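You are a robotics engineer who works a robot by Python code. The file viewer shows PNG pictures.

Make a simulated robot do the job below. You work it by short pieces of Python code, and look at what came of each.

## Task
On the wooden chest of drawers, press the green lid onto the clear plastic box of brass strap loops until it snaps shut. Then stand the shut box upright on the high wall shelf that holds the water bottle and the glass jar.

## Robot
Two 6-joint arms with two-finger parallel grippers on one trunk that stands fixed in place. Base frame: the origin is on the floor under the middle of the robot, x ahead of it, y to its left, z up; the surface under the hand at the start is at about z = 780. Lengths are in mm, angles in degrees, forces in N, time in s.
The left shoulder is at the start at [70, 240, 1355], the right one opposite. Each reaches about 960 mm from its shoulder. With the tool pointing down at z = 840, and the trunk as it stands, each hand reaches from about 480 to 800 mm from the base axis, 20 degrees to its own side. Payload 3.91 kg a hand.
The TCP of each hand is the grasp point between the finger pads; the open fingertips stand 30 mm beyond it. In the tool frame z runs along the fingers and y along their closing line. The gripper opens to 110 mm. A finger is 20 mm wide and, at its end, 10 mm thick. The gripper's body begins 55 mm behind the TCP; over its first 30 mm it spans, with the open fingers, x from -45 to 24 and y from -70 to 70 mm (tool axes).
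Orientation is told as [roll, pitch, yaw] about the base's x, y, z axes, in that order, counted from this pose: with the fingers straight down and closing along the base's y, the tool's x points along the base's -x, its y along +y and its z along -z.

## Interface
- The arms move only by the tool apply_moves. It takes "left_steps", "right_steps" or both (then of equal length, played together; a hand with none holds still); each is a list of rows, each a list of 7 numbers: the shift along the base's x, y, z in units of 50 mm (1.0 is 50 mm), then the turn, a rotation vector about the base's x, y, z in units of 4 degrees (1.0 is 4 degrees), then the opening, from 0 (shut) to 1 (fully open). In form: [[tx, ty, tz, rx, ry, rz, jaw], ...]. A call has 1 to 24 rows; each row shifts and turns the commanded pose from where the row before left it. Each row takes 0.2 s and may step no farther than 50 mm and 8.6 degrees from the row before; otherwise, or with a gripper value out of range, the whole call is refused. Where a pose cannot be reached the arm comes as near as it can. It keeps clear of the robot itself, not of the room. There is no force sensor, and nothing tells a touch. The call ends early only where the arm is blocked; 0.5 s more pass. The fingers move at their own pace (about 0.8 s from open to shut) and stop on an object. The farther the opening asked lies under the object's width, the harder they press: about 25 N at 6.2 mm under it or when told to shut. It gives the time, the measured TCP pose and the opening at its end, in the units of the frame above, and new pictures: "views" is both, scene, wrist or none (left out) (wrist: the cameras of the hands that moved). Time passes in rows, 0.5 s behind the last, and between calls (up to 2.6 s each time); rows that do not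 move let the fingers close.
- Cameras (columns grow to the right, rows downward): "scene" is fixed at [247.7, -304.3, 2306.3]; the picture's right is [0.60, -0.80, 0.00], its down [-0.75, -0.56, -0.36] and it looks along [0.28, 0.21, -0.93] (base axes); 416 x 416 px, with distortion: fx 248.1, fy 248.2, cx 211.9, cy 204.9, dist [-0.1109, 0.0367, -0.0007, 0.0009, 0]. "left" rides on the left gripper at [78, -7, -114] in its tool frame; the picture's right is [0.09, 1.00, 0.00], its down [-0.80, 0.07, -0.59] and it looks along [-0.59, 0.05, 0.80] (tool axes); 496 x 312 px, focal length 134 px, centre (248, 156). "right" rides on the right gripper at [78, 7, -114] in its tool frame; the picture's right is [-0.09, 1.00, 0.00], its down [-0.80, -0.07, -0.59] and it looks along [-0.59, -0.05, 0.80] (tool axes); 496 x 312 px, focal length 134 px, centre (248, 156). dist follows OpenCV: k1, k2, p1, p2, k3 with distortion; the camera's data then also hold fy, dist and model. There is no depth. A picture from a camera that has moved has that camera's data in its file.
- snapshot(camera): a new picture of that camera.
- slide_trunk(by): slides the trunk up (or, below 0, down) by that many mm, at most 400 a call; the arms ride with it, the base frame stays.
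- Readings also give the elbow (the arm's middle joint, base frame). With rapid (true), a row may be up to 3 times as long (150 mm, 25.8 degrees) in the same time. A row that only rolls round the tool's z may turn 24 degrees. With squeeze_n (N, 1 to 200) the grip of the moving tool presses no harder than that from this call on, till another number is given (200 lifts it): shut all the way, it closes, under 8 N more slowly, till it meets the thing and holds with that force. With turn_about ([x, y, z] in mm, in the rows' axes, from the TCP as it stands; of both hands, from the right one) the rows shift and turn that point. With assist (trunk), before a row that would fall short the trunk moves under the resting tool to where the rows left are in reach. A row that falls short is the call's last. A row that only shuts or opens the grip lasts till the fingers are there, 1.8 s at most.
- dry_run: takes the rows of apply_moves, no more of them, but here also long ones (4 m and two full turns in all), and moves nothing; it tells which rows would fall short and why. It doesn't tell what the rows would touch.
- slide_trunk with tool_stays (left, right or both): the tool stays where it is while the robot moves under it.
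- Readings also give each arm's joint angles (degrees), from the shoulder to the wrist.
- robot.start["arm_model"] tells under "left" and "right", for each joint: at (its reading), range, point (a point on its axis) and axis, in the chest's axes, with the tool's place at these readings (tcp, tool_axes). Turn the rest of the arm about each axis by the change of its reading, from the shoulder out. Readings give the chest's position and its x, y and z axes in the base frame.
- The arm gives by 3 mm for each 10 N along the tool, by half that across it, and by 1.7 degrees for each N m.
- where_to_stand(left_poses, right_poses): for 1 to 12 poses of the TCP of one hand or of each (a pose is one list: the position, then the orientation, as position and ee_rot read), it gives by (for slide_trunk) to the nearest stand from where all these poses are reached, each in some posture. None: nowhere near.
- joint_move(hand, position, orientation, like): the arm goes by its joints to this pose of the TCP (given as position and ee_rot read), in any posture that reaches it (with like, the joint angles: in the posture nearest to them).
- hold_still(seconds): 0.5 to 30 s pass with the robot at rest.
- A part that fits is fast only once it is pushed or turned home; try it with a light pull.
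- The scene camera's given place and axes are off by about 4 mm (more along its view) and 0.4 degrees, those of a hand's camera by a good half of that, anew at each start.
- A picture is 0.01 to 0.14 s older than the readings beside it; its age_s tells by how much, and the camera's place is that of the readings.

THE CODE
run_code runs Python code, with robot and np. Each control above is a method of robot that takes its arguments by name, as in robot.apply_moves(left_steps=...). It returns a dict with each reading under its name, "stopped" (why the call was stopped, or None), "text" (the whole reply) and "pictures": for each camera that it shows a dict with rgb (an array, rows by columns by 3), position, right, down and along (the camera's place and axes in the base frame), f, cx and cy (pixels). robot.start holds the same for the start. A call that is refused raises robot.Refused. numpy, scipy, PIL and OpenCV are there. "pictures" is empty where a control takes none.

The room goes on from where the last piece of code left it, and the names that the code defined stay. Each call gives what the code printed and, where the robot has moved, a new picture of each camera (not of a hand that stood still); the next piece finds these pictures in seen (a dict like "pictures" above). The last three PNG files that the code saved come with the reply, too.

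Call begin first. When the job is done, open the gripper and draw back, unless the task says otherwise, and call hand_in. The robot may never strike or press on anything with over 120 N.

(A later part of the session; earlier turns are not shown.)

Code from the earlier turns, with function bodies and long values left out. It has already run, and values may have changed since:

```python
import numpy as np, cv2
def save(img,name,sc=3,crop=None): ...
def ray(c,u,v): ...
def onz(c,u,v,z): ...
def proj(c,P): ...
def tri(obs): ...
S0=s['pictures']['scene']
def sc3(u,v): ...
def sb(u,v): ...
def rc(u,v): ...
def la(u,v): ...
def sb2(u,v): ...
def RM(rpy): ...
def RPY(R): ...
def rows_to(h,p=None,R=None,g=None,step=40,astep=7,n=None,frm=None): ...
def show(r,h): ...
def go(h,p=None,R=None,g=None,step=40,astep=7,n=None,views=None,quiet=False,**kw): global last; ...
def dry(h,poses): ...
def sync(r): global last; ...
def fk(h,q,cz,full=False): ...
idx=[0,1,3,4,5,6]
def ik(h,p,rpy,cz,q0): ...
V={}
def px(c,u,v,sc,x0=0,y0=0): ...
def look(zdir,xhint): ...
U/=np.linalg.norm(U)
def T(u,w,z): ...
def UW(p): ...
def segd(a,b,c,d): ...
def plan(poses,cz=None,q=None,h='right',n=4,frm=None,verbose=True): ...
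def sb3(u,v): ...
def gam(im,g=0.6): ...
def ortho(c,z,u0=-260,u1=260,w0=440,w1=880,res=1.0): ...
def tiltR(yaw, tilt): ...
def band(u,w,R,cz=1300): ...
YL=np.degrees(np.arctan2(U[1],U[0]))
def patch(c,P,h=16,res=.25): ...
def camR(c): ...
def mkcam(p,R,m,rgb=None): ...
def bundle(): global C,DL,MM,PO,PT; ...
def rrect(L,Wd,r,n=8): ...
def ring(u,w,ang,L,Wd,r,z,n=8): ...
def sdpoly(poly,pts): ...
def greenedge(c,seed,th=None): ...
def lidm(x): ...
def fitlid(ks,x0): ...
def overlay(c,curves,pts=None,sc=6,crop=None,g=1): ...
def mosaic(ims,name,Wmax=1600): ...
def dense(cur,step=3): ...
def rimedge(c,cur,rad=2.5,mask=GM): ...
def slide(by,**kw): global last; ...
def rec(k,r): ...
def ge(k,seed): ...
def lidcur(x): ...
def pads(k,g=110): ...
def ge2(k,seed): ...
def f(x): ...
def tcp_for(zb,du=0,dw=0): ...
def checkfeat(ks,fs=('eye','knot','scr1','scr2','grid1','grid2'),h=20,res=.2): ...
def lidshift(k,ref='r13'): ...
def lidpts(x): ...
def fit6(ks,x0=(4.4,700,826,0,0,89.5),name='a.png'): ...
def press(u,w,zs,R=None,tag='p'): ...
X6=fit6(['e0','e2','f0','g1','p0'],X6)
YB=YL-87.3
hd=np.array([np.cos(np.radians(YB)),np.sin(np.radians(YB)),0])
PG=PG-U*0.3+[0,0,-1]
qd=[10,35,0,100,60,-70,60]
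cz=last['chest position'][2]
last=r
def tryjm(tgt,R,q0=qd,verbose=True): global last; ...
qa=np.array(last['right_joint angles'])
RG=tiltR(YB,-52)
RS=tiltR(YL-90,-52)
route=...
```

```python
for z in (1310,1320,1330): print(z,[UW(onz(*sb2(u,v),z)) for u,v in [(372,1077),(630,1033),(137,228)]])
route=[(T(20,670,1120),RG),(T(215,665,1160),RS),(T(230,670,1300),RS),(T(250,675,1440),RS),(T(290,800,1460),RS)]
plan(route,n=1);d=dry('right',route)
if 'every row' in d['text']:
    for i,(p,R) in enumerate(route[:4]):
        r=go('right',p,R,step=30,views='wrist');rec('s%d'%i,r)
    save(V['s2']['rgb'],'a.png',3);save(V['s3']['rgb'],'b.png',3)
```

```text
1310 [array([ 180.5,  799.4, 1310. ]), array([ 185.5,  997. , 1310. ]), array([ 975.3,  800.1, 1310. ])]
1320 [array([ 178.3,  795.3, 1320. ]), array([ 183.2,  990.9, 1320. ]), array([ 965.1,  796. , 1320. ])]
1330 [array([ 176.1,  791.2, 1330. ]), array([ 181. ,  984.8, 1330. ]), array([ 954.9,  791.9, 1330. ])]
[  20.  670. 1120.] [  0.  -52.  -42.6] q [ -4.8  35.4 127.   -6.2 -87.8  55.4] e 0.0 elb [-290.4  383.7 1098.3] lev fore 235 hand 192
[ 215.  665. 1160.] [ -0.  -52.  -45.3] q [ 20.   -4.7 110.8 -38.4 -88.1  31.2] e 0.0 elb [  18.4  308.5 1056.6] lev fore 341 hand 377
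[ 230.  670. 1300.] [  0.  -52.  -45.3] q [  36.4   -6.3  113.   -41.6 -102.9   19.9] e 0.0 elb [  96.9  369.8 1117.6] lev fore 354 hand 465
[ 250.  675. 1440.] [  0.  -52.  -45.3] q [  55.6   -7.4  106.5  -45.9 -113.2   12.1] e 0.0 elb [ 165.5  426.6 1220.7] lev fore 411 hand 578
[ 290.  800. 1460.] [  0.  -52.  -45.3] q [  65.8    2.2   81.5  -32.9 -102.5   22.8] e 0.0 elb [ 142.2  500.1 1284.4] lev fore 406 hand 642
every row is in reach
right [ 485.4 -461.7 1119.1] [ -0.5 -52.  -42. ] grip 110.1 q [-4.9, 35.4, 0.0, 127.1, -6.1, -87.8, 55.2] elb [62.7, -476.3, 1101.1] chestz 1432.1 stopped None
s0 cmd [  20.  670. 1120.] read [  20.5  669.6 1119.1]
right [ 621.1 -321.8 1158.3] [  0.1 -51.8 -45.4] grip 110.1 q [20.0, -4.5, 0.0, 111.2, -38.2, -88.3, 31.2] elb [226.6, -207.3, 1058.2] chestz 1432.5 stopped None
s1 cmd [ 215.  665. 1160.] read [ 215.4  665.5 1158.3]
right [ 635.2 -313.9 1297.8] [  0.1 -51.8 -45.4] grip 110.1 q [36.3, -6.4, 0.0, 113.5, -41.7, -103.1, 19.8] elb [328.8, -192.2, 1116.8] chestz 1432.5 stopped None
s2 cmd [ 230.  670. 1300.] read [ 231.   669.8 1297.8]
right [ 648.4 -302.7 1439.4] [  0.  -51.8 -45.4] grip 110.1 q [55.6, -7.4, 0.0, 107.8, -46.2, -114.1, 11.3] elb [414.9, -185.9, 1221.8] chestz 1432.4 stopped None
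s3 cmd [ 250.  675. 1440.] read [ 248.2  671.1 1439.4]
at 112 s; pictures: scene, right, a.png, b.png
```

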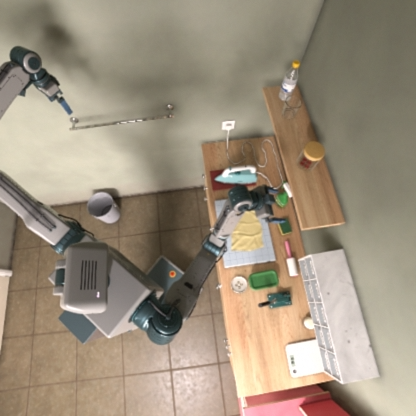

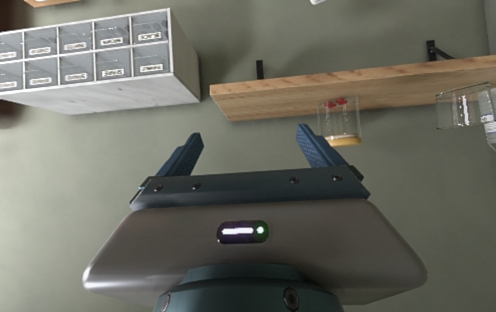

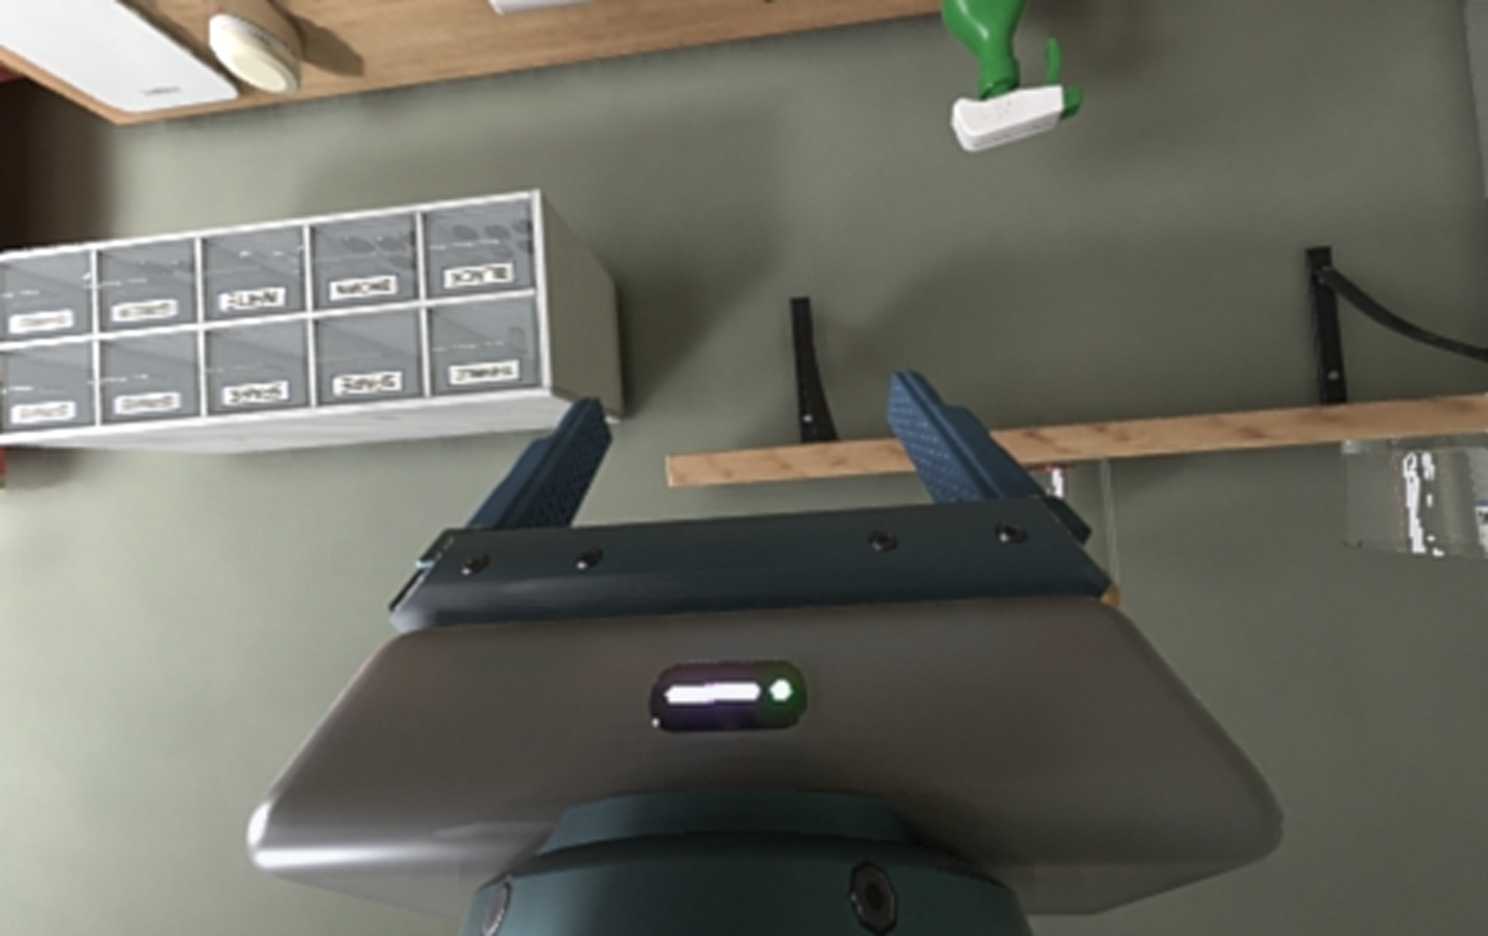

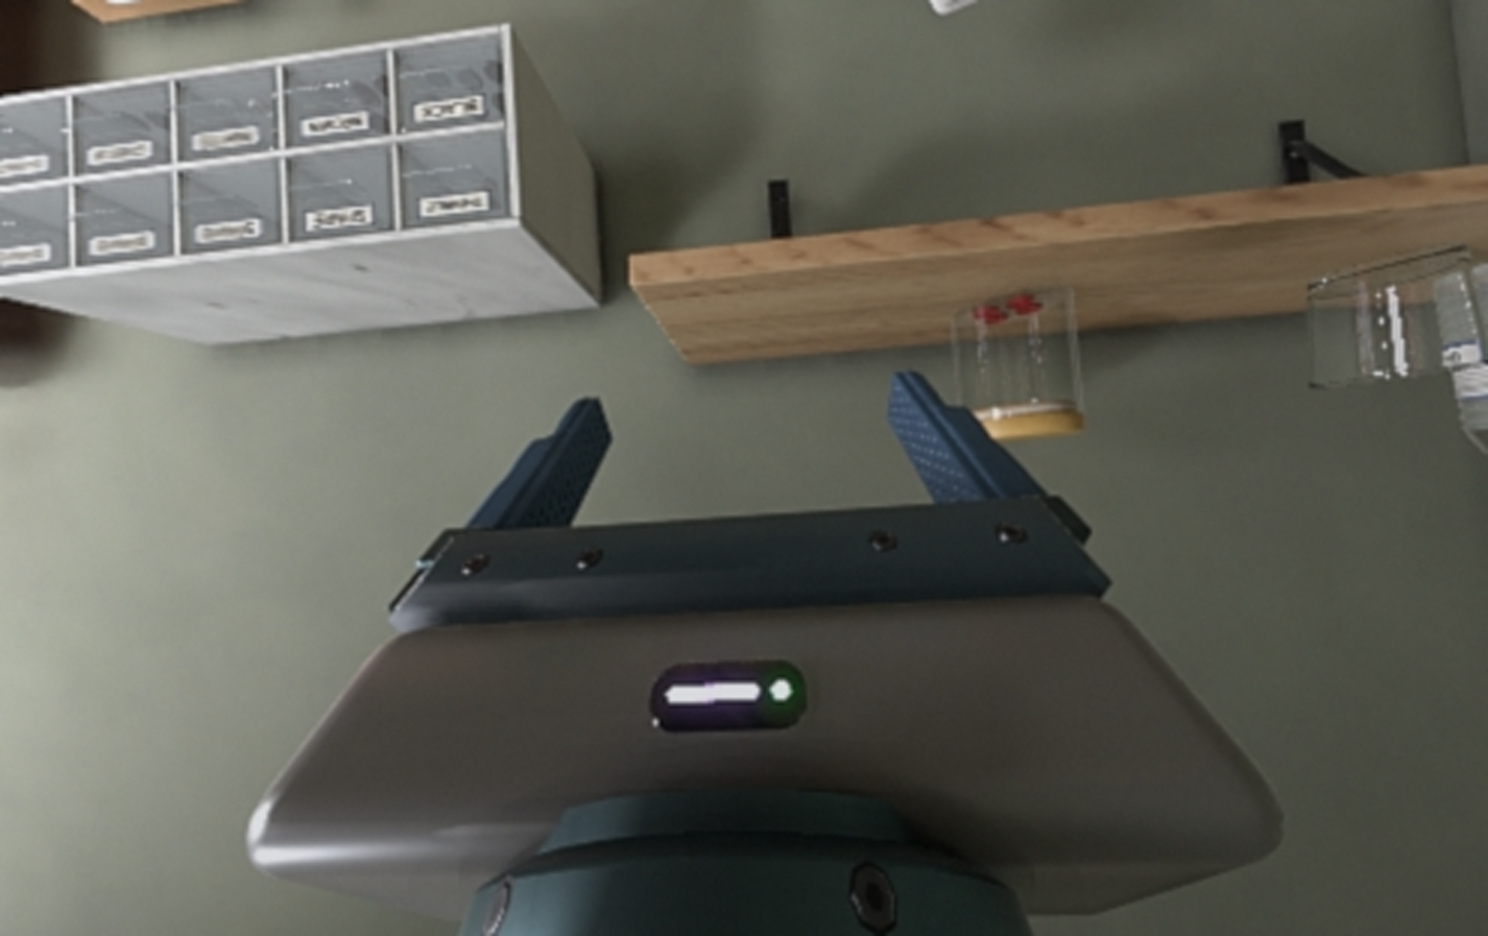

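```python
r=go('right',T(290,800,1450),RS,step=25,views='wrist');rec('s4',r)
for nm,a,b in (('front top',(670,487),(631,286)),('front bottom',(667,456),(630,255))):
    p,e=tri([px(C['s2'],*a,3),px(C['s3'],*b,3)]);print(nm,UW(p),e)
save(V['s4']['rgb'],'a.png',3)
```

```text
right [ 767.8 -363.4 1447.2] [  0.  -51.8 -45.4] grip 110.1 q [64.3, 2.4, 0.0, 83.4, -32.7, -102.8, 22.9] elb [448.2, -258.6, 1272.1] chestz 1432.5 stopped None
s4 cmd [ 290.  800. 1450.] read [ 290.5  798.2 1447.2]
front top [ 171.2  807.4 1312. ] [0.7, 0.7]
front bottom [ 171.3  806.9 1290.5] [1.4, 1.4]
at 113 s; pictures: scene, right, a.png
```

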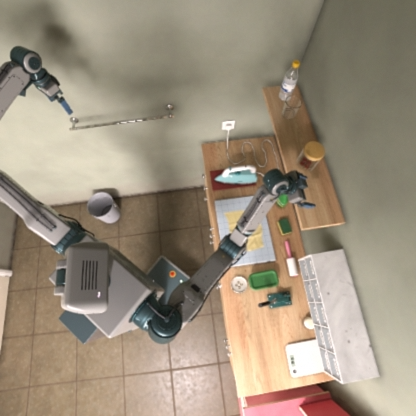

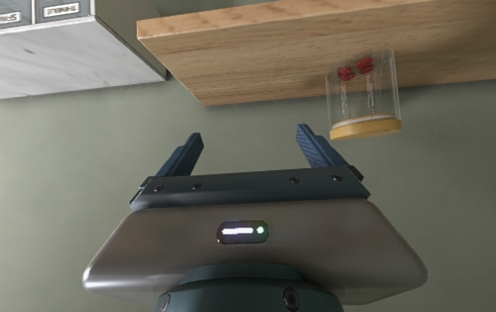

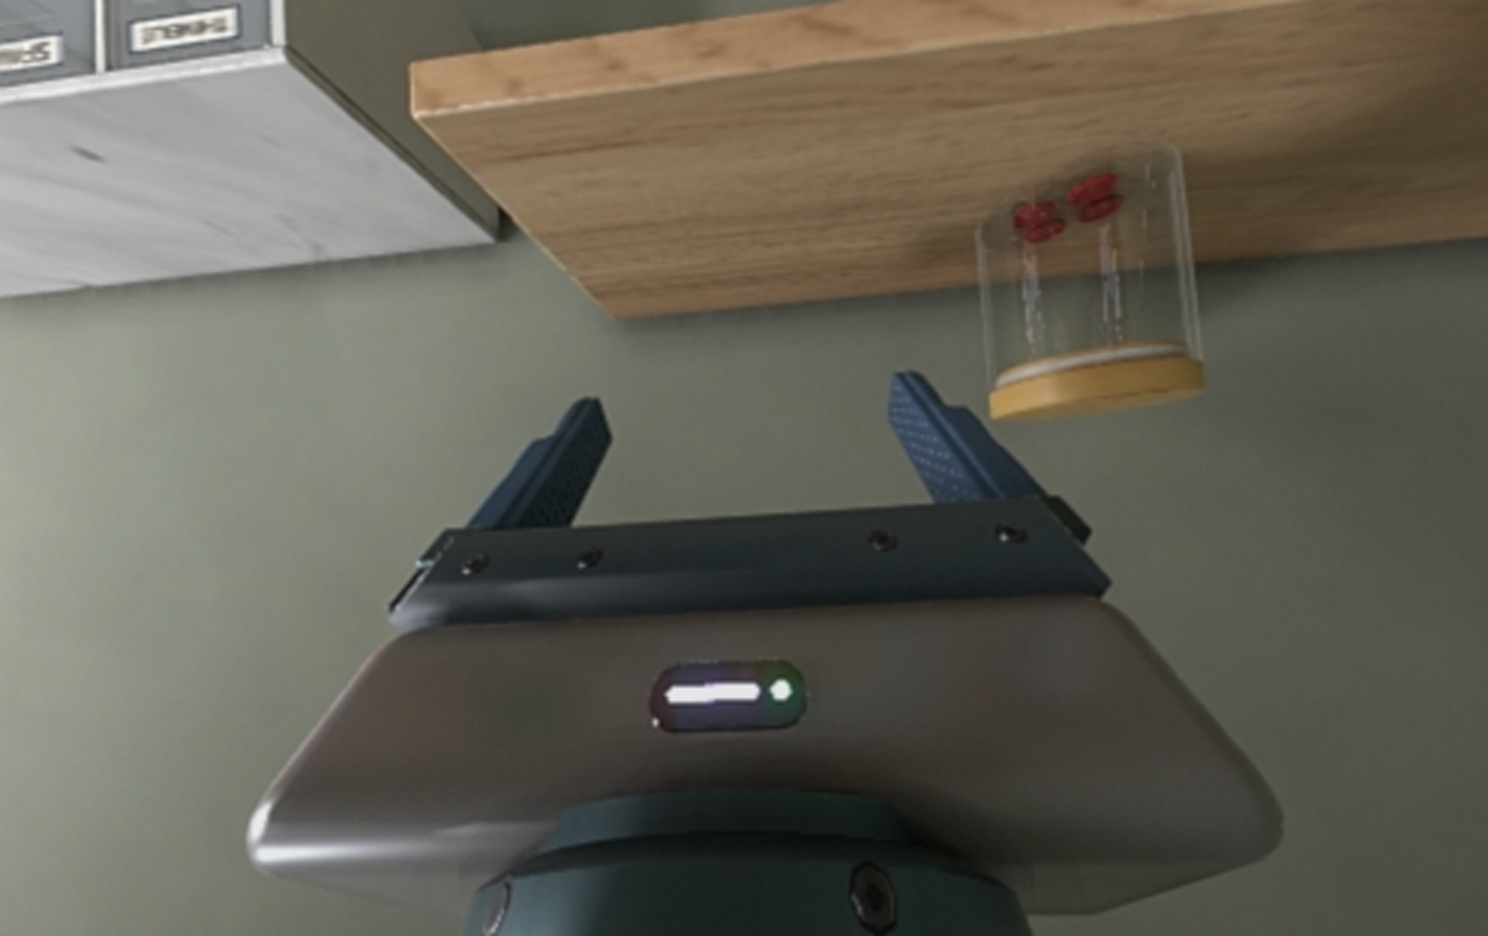

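```python
p,e=tri([px(C['s2'],670,487,3),px(C['s3'],631,286,3),px(C['s4'],413,115,3)]);print('front corner',UW(p),e);zs=p[2]
p,e=tri([px(C['s3'],691,365,3),px(C['s4'],617,319,3)]);print('back corner',UW(p),e,UW(onz(*px(C['s4'],617,319,3),zs)))
print('back edge',UW(onz(*px(C['s4'],1400,243,3),zs)),'front edge',UW(onz(*px(C['s4'],1200,7,3),zs)))
p,e=tri([px(C['s3'],1006,308,3),px(C['s4'],1068,208,3)]);print('jar contents',UW(p),e)
print('jar edge',UW(onz(*px(C['s4'],978,228,3),zs)))
back=[(T(255,690,1425),RS),(T(230,675,1300),RS),(T(215,665,1160),RS),(T(40,680,1050),RG),(PG+[0,0,70],RG)]
plan(back,n=1);d=dry('right',back)
if 'every row' in d['text']:
    for p,R in back: r=go('right',p,R,step=30,views='wrist')
    rec('k0',r);save(V['k0']['rgb'],'a.png',3)
```

```text
front corner [ 171.5  806.3 1312.1] [0.7, 0.8, 0.3]
back corner [ 176.6 1004.2 1312.6] [0.3, 0.3] [ 175.9 1005.8 1312.1]
back edge [ 799.3  998.1 1312.1] front edge [ 453.   802.2 1312.1]
jar contents [ 477.5  898.5 1317.6] [1.6, 1.6]
jar edge [ 440.8  920.2 1312.1]
[ 255.  690. 1425.] [  0.  -52.  -45.3] q [  54.4   -5.9  104.7  -43.5 -111.3   14.6] e 0.0 elb [ 155.8  431.7 1212.8] lev fore 398 hand 571
[ 230.  675. 1300.] [  0.  -52.  -45.3] q [  36.7   -5.5  112.4  -40.8 -102.9   20.3] e 0.0 elb [  94.5  375.3 1118.4] lev fore 349 hand 465
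[ 215.  665. 1160.] [  0.  -52.  -45.3] q [ 20.1  -4.7 110.8 -38.4 -88.2  31.1] e 0.0 elb [  18.5  308.6 1056.4] lev fore 341 hand 377
[  40.  680. 1050.] [  0.  -52.  -42.6] q [ -5.3  25.9 117.4 -14.  -77.2  52.3] e 0.0 elb [-253.9  337.9 1063.9] lev fore 210 hand 180
[  3.3 692.7 922. ] [  0.  -52.  -42.6] q [-10.9  24.4 100.9 -19.6 -57.   60.9] e 0.0 elb [-273.4  304.9 1062.5] lev fore 144 hand 127
every row is in reach
right [ 664.1 -314.2 1424.1] [  0.1 -52.1 -45.4] grip 110.1 q [54.4, -5.1, 0.0, 105.8, -42.7, -112.0, 14.3] elb [413.1, -205.4, 1213.7] chestz 1432.5 stopped None
right [ 634.9 -316.3 1301.5] [  0.1 -52.  -45.4] grip 110.1 q [36.7, -5.4, 0.0, 113.3, -40.7, -103.5, 20.0] elb [329.2, -203.2, 1116.6] chestz 1432.7 stopped None
right [ 619.2 -321.5 1160.7] [  0.  -52.  -45.4] grip 110.1 q [20.0, -4.3, 0.0, 111.4, -38.0, -88.6, 31.1] elb [229.4, -208.7, 1060.2] chestz 1432.7 stopped None
right [ 505.7 -455.3 1049.8] [ -0.3 -52.1 -42.4] grip 110.1 q [-5.8, 26.0, 0.0, 118.1, -14.2, -77.3, 52.6] elb [53.8, -419.6, 1066.1] chestz 1433.5 stopped None
right [ 489.9 -490.   921.6] [ -0.4 -52.1 -42.3] grip 110.1 q [-11.0, 24.4, 0.0, 101.1, -19.9, -57.0, 61.0] elb [19.1, -408.9, 1061.8] chestz 1433.5 stopped None
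k0 cmd [  3.3 692.7 922. ] read [  3.8 692.9 921.6]
at 121 s; pictures: scene, right, a.png
```

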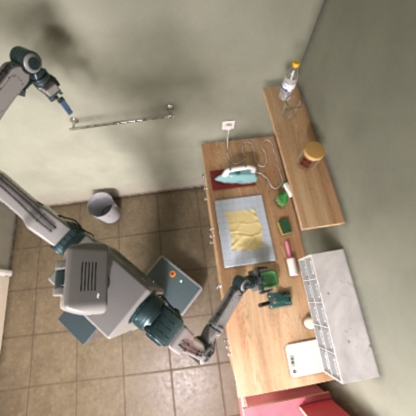

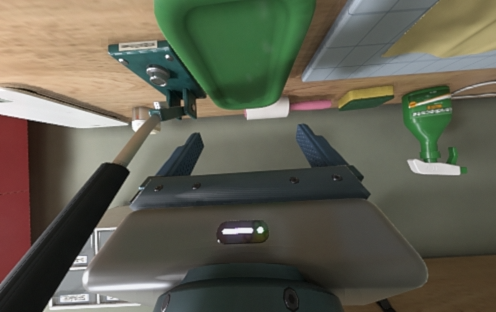

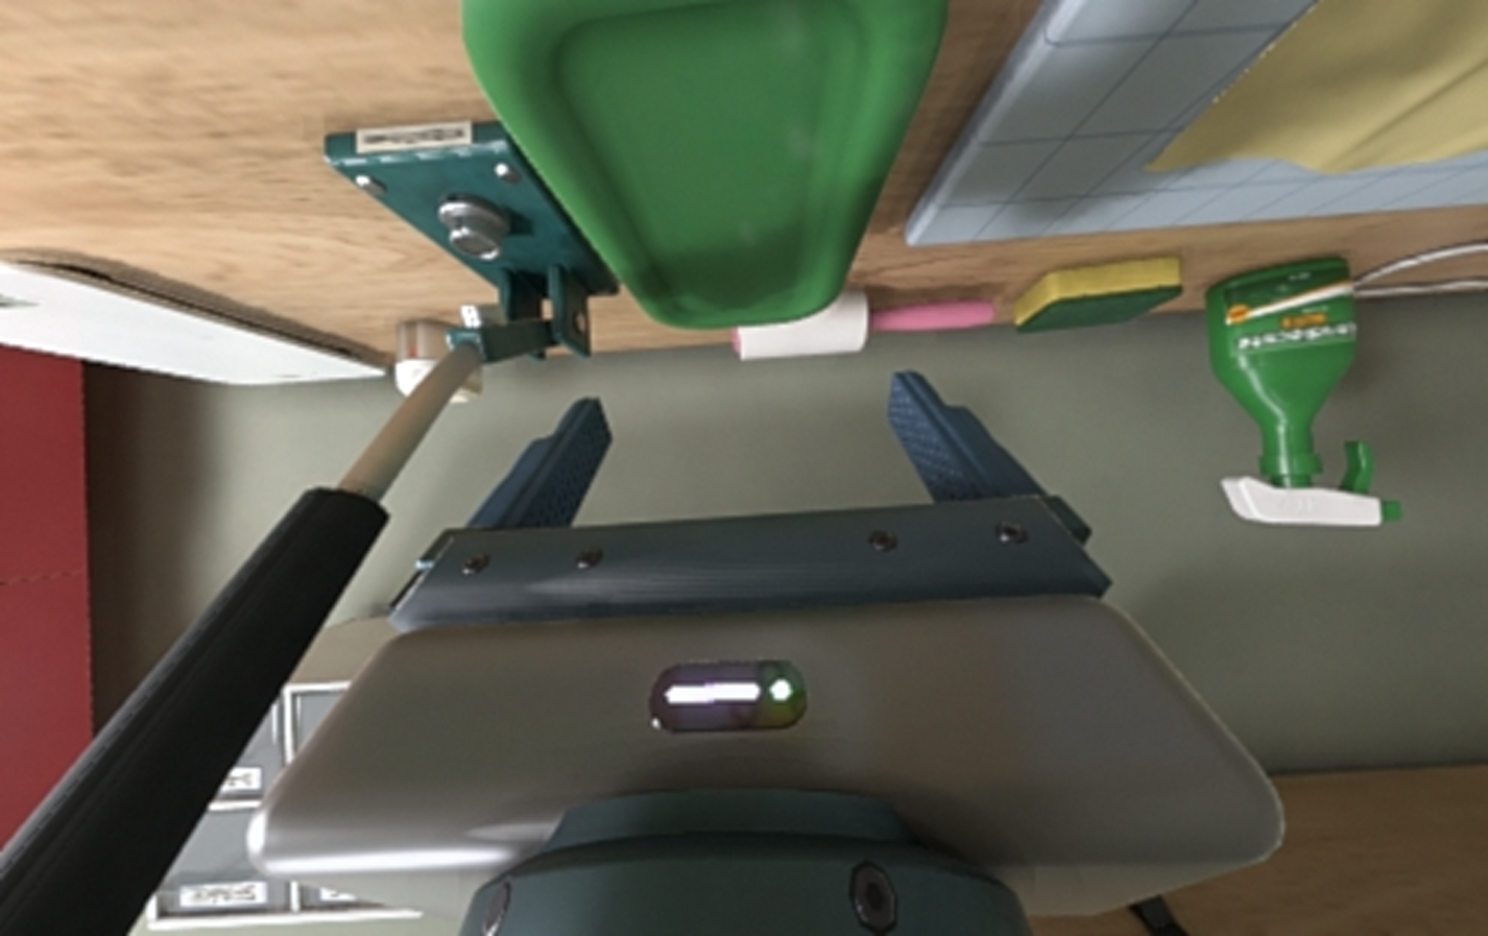

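```python
PG2=T(3.7,700.7,850)-hd*10
r=go('right',PG2+[0,0,28],RG,step=12,views='wrist');rec('k1',r)
A=lidpts(X6);mosaic([overlay(C['k1'],[A[:32],A[64:]]+pads('k1'),None,6,crop=(130,0,370,190))],'a.png')
```

```text
right [ 486.7 -488.7  878.4] [ -0.4 -52.1 -42.3] grip 110.1 q [-10.6, 21.6, 0.0, 94.4, -24.1, -50.9, 63.4] elb [16.7, -392.4, 1053.5] chestz 1433.5 stopped None
k1 cmd [  3.2 690.7 878. ] read [  2.5 689.7 878.4]
at 123 s; pictures: scene, right, a.png
```

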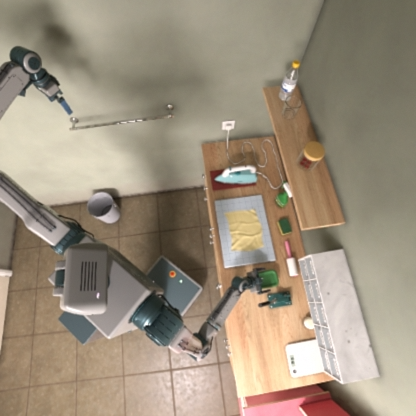

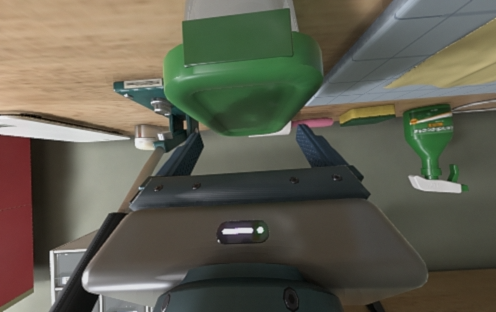

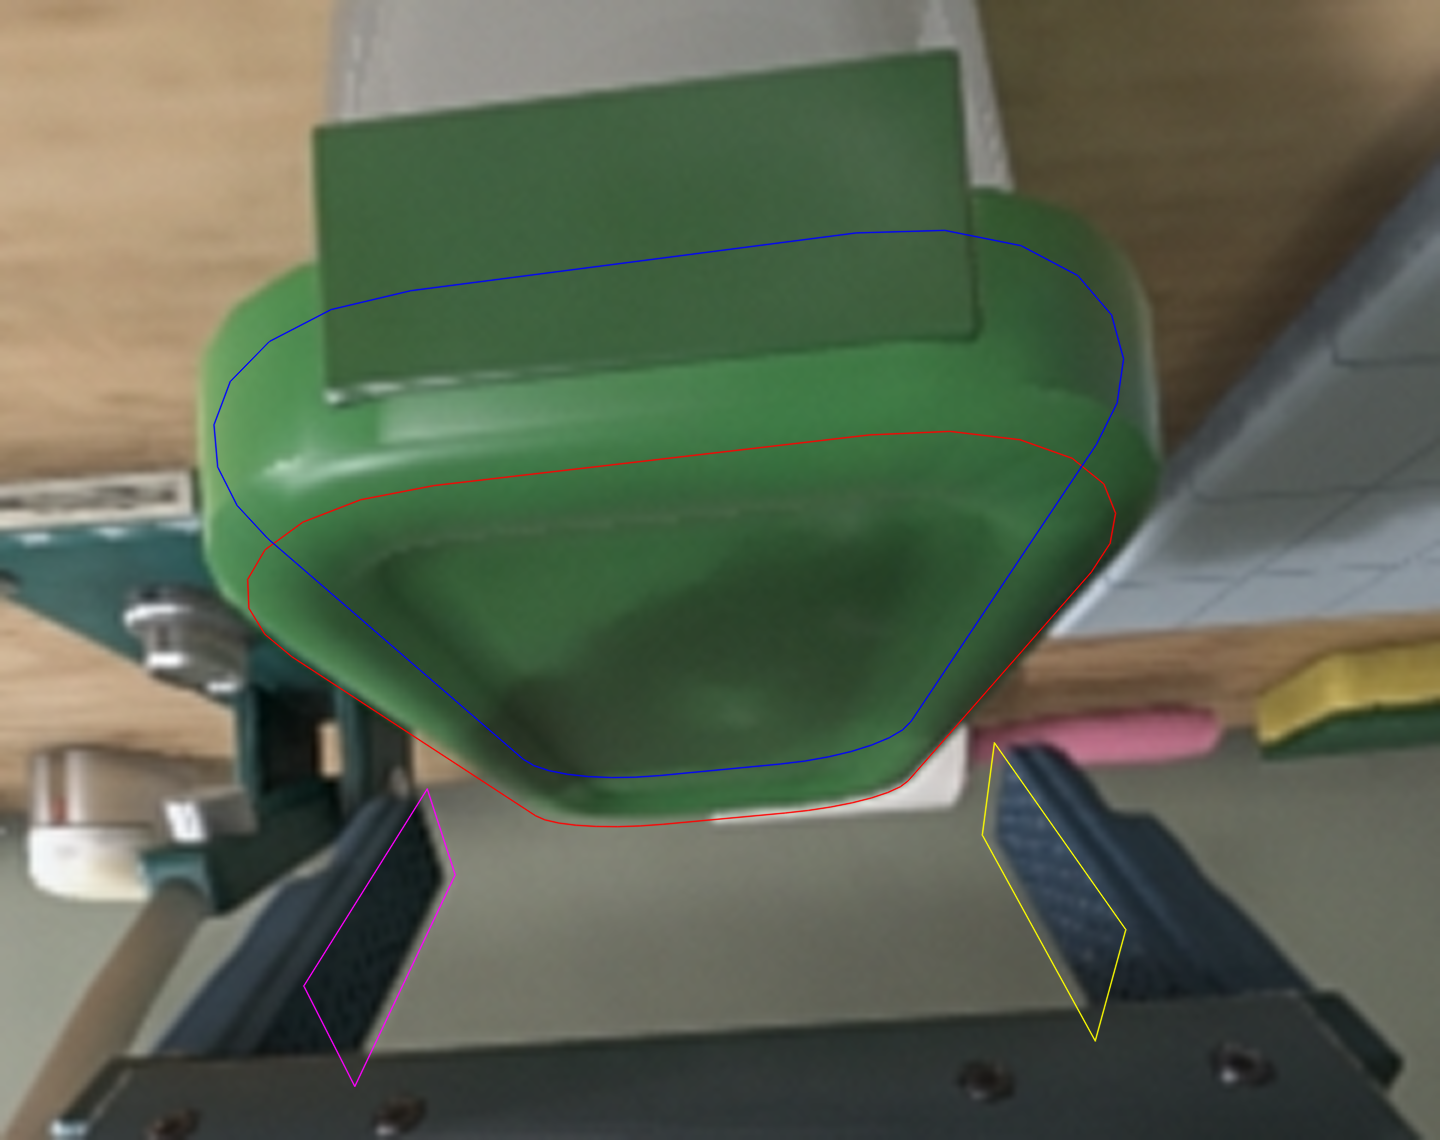

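```python
PG2=PG2+U*1.0
r=go('right',PG2,RG,step=8,views='wrist');rec('k2',r)
r=go('right',g=0.0,views='wrist');rec('k3',r)
r=go('right',PG2+[0,0,30],RG,step=5,views='wrist');rec('k4',r)
mosaic([cv2.resize(gam(V[k]['rgb'][0:190,120:380],.8),None,fx=3,fy=3,interpolation=cv2.INTER_CUBIC) for k in('k2','k3','k4')],'a.png')
```

```text
right [ 486.5 -489.1  849.3] [ -0.4 -52.1 -42.4] grip 110.1 q [-9.6, 19.9, 0.0, 89.2, -27.0, -46.9, 65.3] elb [26.4, -379.0, 1051.5] chestz 1433.5 stopped None
k2 cmd [  4.2 690.7 850. ] read [  2.1 689.9 849.3]
right [ 486.7 -489.   849.6] [ -0.3 -52.1 -42.4] grip 97.5 q [-9.6, 19.9, 0.0, 89.3, -26.9, -46.9, 65.2] elb [26.4, -379.0, 1051.5] chestz 1433.4 stopped None
k3 cmd [  4.2 690.7 850. ] read [  2.3 689.9 849.6]
right [ 488.3 -489.   879.1] [ -0.4 -52.1 -42.4] grip 97.5 q [-10.5, 21.6, 0.0, 94.7, -23.8, -51.1, 63.1] elb [20.1, -388.4, 1052.8] chestz 1433.5 stopped None
k4 cmd [  4.2 690.7 880. ] read [  3.4 691.  879.1]
at 127 s; pictures: scene, right, a.png
```

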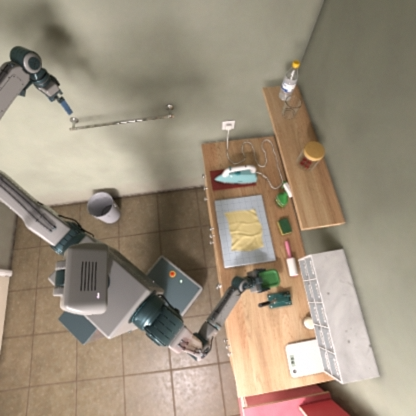

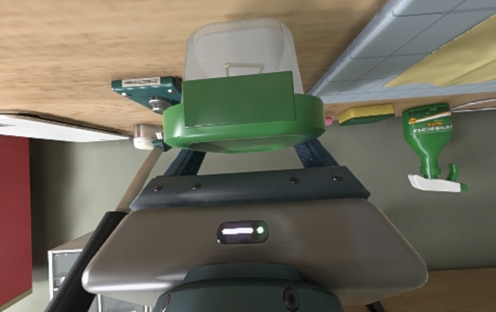

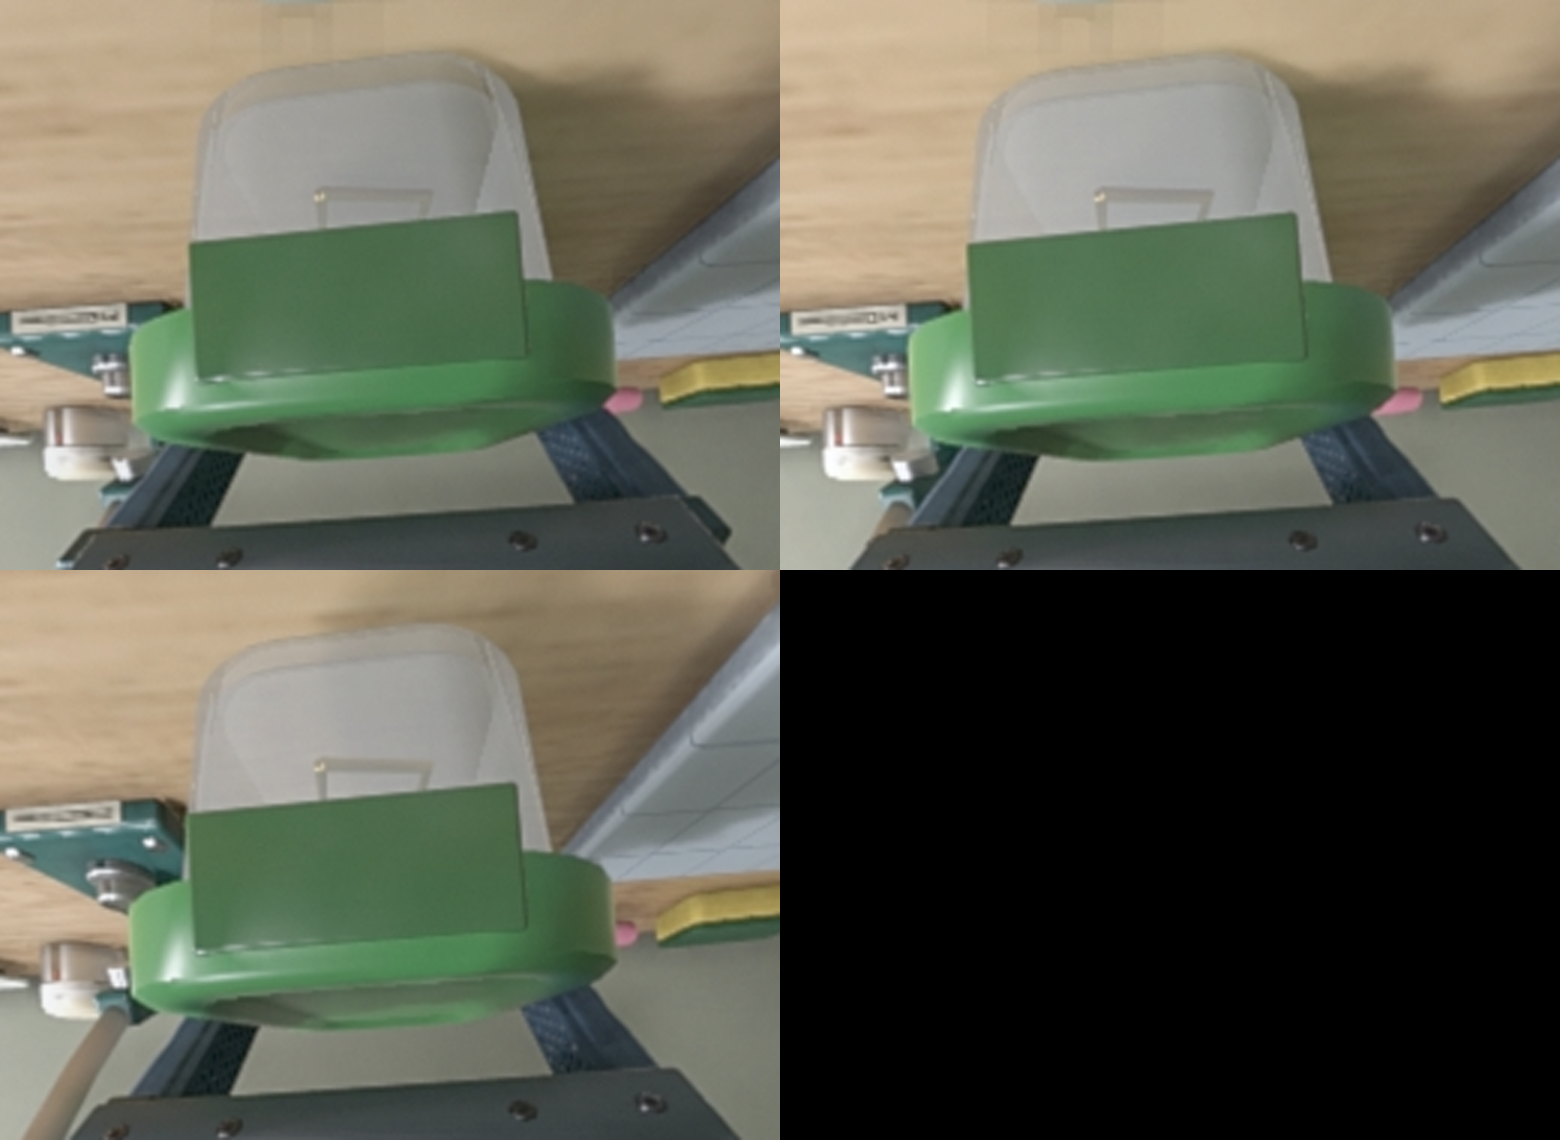

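```python
up=[(PG2+[0,0,90],RG),(T(40,680,1050),RG),(T(215,665,1160),RS),(T(230,672,1300),RS),(T(255,682,1415),RS)]
d=dry('right',up)
if 'every row' in d['text']:
    for p,R in up:
        r=go('right',p,R,step=20,astep=3,views='wrist')
        if r['stopped']: break
    rec('k5',r);save(V['k5']['rgb'],'a.png',3)
```

```text
every row is in reach
right [ 487.  -488.1  938.1] [ -0.3 -52.1 -42.3] grip 97.5 q [-11.4, 25.4, 0.0, 104.0, -18.6, -59.5, 60.4] elb [15.6, -416.0, 1066.9] chestz 1432.9 stopped None
right [ 506.8 -457.  1050.5] [ -0.2 -52.2 -42.5] grip 97.5 q [-5.5, 26.5, 0.0, 117.6, -13.7, -77.1, 52.7] elb [58.2, -424.9, 1065.7] chestz 1432.9 stopped None
right [ 620.5 -320.7 1159.7] [  0.1 -51.8 -45.2] grip 97.5 q [19.9, -4.6, 0.0, 111.4, -38.1, -88.3, 31.0] elb [228.8, -206.7, 1056.5] chestz 1432.7 stopped None
right [ 635.7 -313.3 1300.1] [  0.  -51.9 -45.2] grip 97.5 q [36.4, -6.0, 0.0, 113.6, -41.2, -103.3, 19.7] elb [329.2, -193.1, 1116.0] chestz 1432.7 stopped None
right [ 659.2 -303.7 1414.8] [  0.  -52.  -45.2] grip 97.5 q [52.8, -7.2, 0.0, 107.0, -44.6, -111.4, 13.8] elb [404.5, -186.9, 1205.1] chestz 1433.0 stopped None
k5 cmd [ 255.  682. 1415.] read [ 255.2  679.4 1414.8]
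at 137 s; pictures: scene, right, a.png
```

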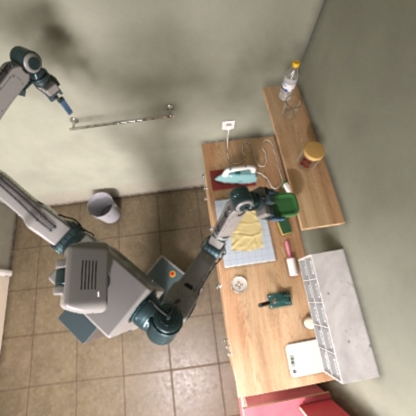

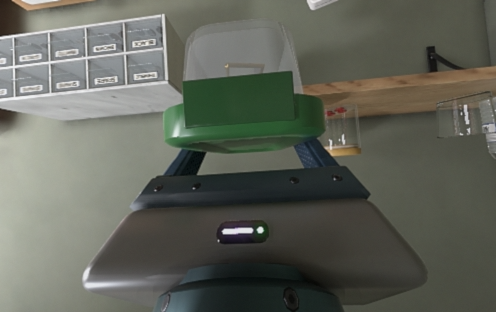

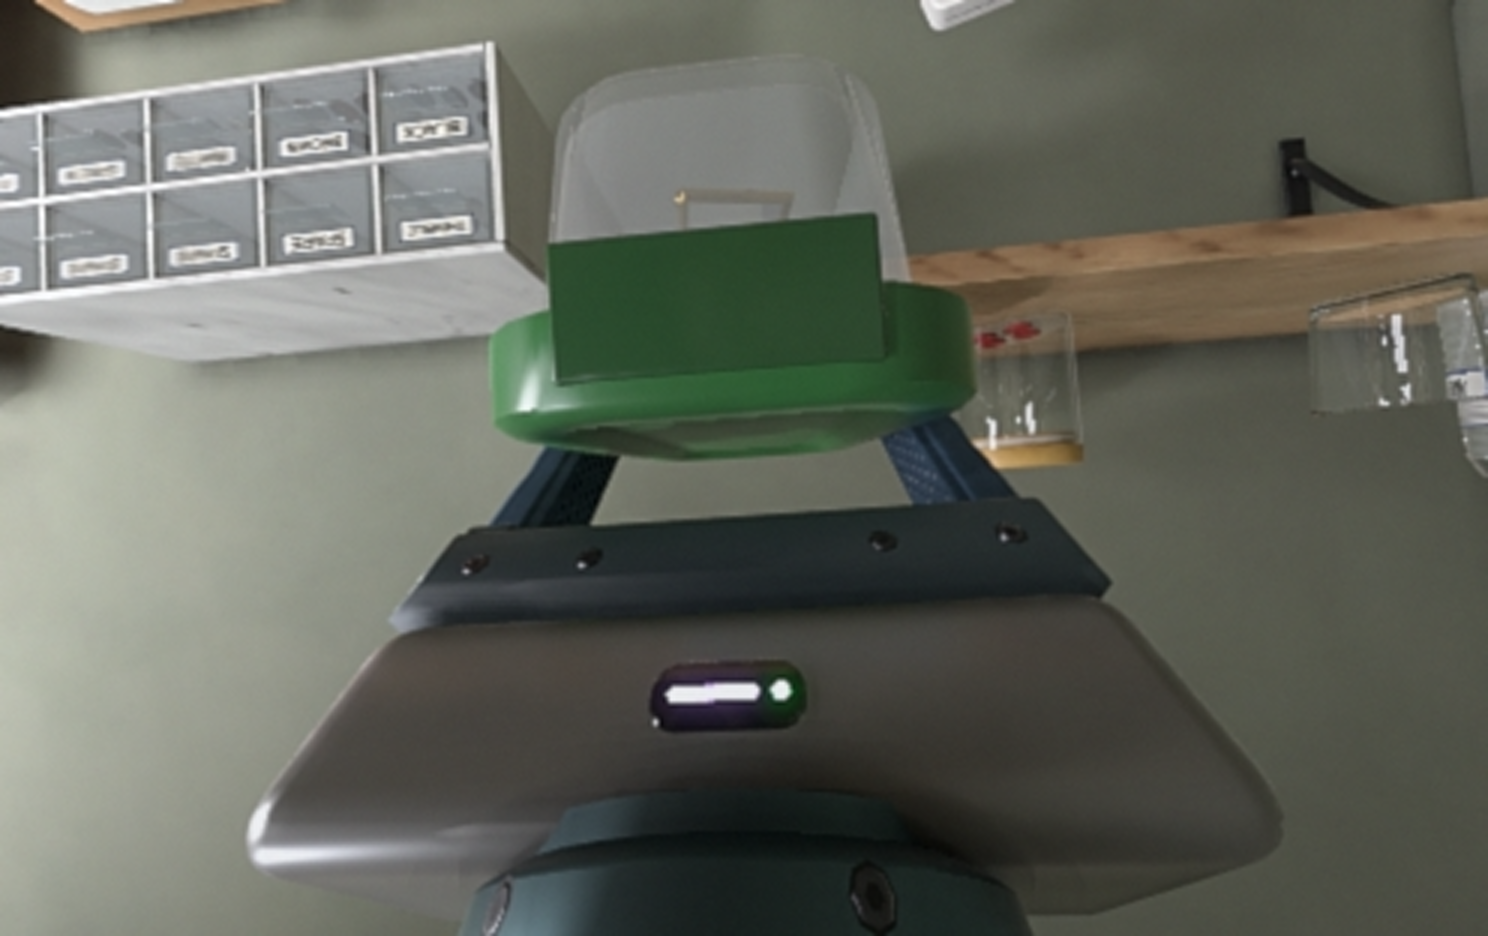

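```python
seq=[(T(285,780,1415),RS),(T(295,888,1410),RS)]
d=dry('right',seq+[(T(295,888,1378),RS)])
if 'every row' in d['text']:
    for p,R in seq: r=go('right',p,R,step=15)
    o=press(295,888,[1394,1388,1385,1382,1380],RS)
    save(np.hstack([o[0][0:190,120:380],o[-1][0:190,120:380]]),'a.png',3)
```

```text
every row is in reach
right [ 751.  -353.1 1416.4] [  0.  -52.  -45.2] grip 97.5 q [59.2, 1.2, 0.0, 88.7, -33.6, -103.1, 22.9] elb [431.1, -248.1, 1241.9] chestz 1433.0 stopped None
right [ 833.4 -423.7 1409.2] [  0.  -52.  -45.2] grip 97.5 q [67.0, 8.0, 0.0, 67.1, -26.5, -90.0, 28.1] elb [454.9, -295.2, 1289.9] chestz 1433.1 stopped None
cmd z 1394.0 read [ 296.6  888.  1393.8] [  0.  -52.  -45.2] give -0.2 grip 97.5
cmd z 1388.0 read [ 295.   888.5 1387.5] [  0.1 -52.  -45.2] give -0.5 grip 97.5
cmd z 1385.0 read [ 294.9  888.5 1384.5] [  0.  -52.  -45.2] give -0.5 grip 97.5
cmd z 1382.0 read [ 294.9  887.9 1381.3] [  0.  -52.  -45.2] give -0.7 grip 97.5
cmd z 1380.0 read [ 295.   886.7 1380.5] [  0.  -52.  -45.2] give 0.5 grip 97.5
at 145 s; pictures: scene, right, a.png
```

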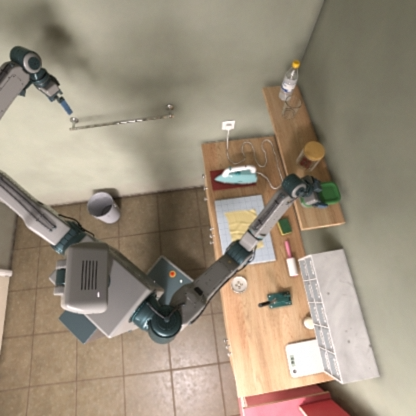

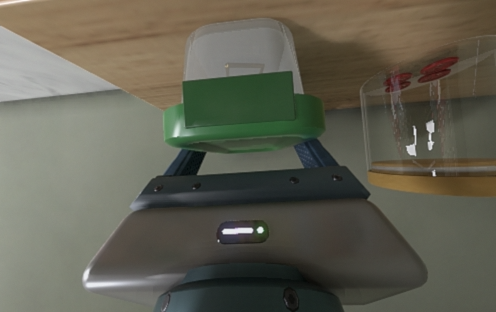

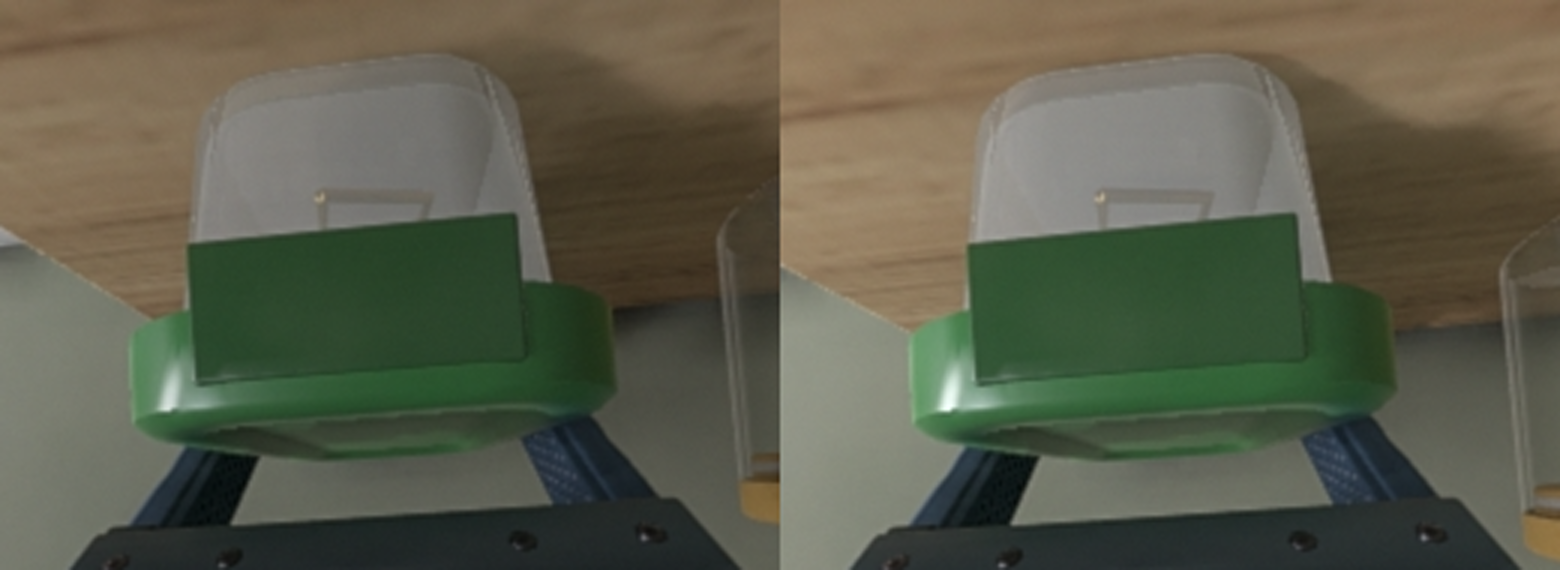

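```python
o=press(295,888,[1378.5,1377],RS)
```

```text
cmd z 1378.5 read [ 295.5  886.5 1380.3] [  0.  -52.  -45.2] give 1.8 grip 97.5
cmd z 1377.0 read [ 295.5  886.2 1380.2] [ -0.1 -52.1 -44.9] give 3.2 grip 97.5
at 146 s; pictures: scene
```

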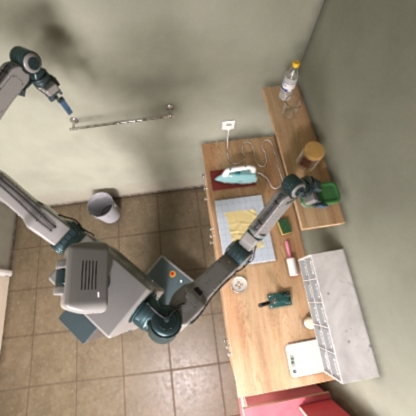

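```python
r=go('right',T(295,887.5,1379.8),RS,step=3)
r=go('right',g=1.0,views='wrist');rec('m0',r)
seq=[(T(295,880,1430),RS),(T(290,790,1445),RS),(T(262,705,1420),RS)]
d=dry('right',seq)
if 'every row' in d['text']:
    for i,(p,R) in enumerate(seq): r=go('right',p,R,step=15,views='wrist');rec('m%d'%(i+1),r)
save(gam(V['m2']['rgb'],.75),'a.png',4,(100,0,440,170))
save(gam(V['m3']['rgb'],.75),'b.png',6,(190,40,400,170))
sc_=robot.snapshot(camera='scene')['pictures']['scene']
save(np.hstack([S0['rgb'][50:390,190:360],sc_['rgb'][50:390,190:360]]),'c.png',4)
```

```text
right [ 833.2 -422.3 1380.2] [ -0.1 -52.  -44.9] grip 97.5 q [63.9, 8.0, 0.0, 67.8, -26.6, -88.1, 29.3] elb [444.8, -296.6, 1271.9] chestz 1433.6 stopped None
right [ 833.5 -424.1 1379.6] [ -0.3 -52.1 -45.4] grip 109.9 q [64.0, 7.9, 0.0, 67.7, -27.0, -88.2, 29.7] elb [445.9, -294.4, 1270.6] chestz 1433.5 stopped None
m0 cmd [ 295.   887.5 1379.8] read [ 294.5  887.6 1379.6]
every row is in reach
right [ 827.3 -417.1 1429.8] [ -0.2 -52.1 -45.5] grip 109.9 q [68.4, 7.3, 0.0, 67.8, -27.7, -92.1, 27.4] elb [456.2, -293.7, 1299.1] chestz 1433.5 stopped None
m1 cmd [ 295.  880. 1430.] read [ 295.   878.3 1429.8]
right [ 764.  -357.6 1445.6] [ -0.2 -52.1 -45.4] grip 109.9 q [63.7, 1.5, 0.0, 84.3, -33.9, -103.0, 22.8] elb [446.9, -249.8, 1271.2] chestz 1433.6 stopped None
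m2 cmd [ 290.  790. 1445.] read [ 291.9  791.5 1445.6]
right [ 682.6 -316.5 1419.8] [ -0.2 -52.1 -45.6] grip 109.9 q [54.8, -4.6, 0.0, 102.3, -41.7, -109.8, 16.5] elb [416.2, -208.3, 1214.7] chestz 1433.6 stopped None
m3 cmd [ 262.  705. 1420.] read [ 262.9  705.  1419.8]
at 152 s; pictures: scene, right, a.png, b.png, c.png
```

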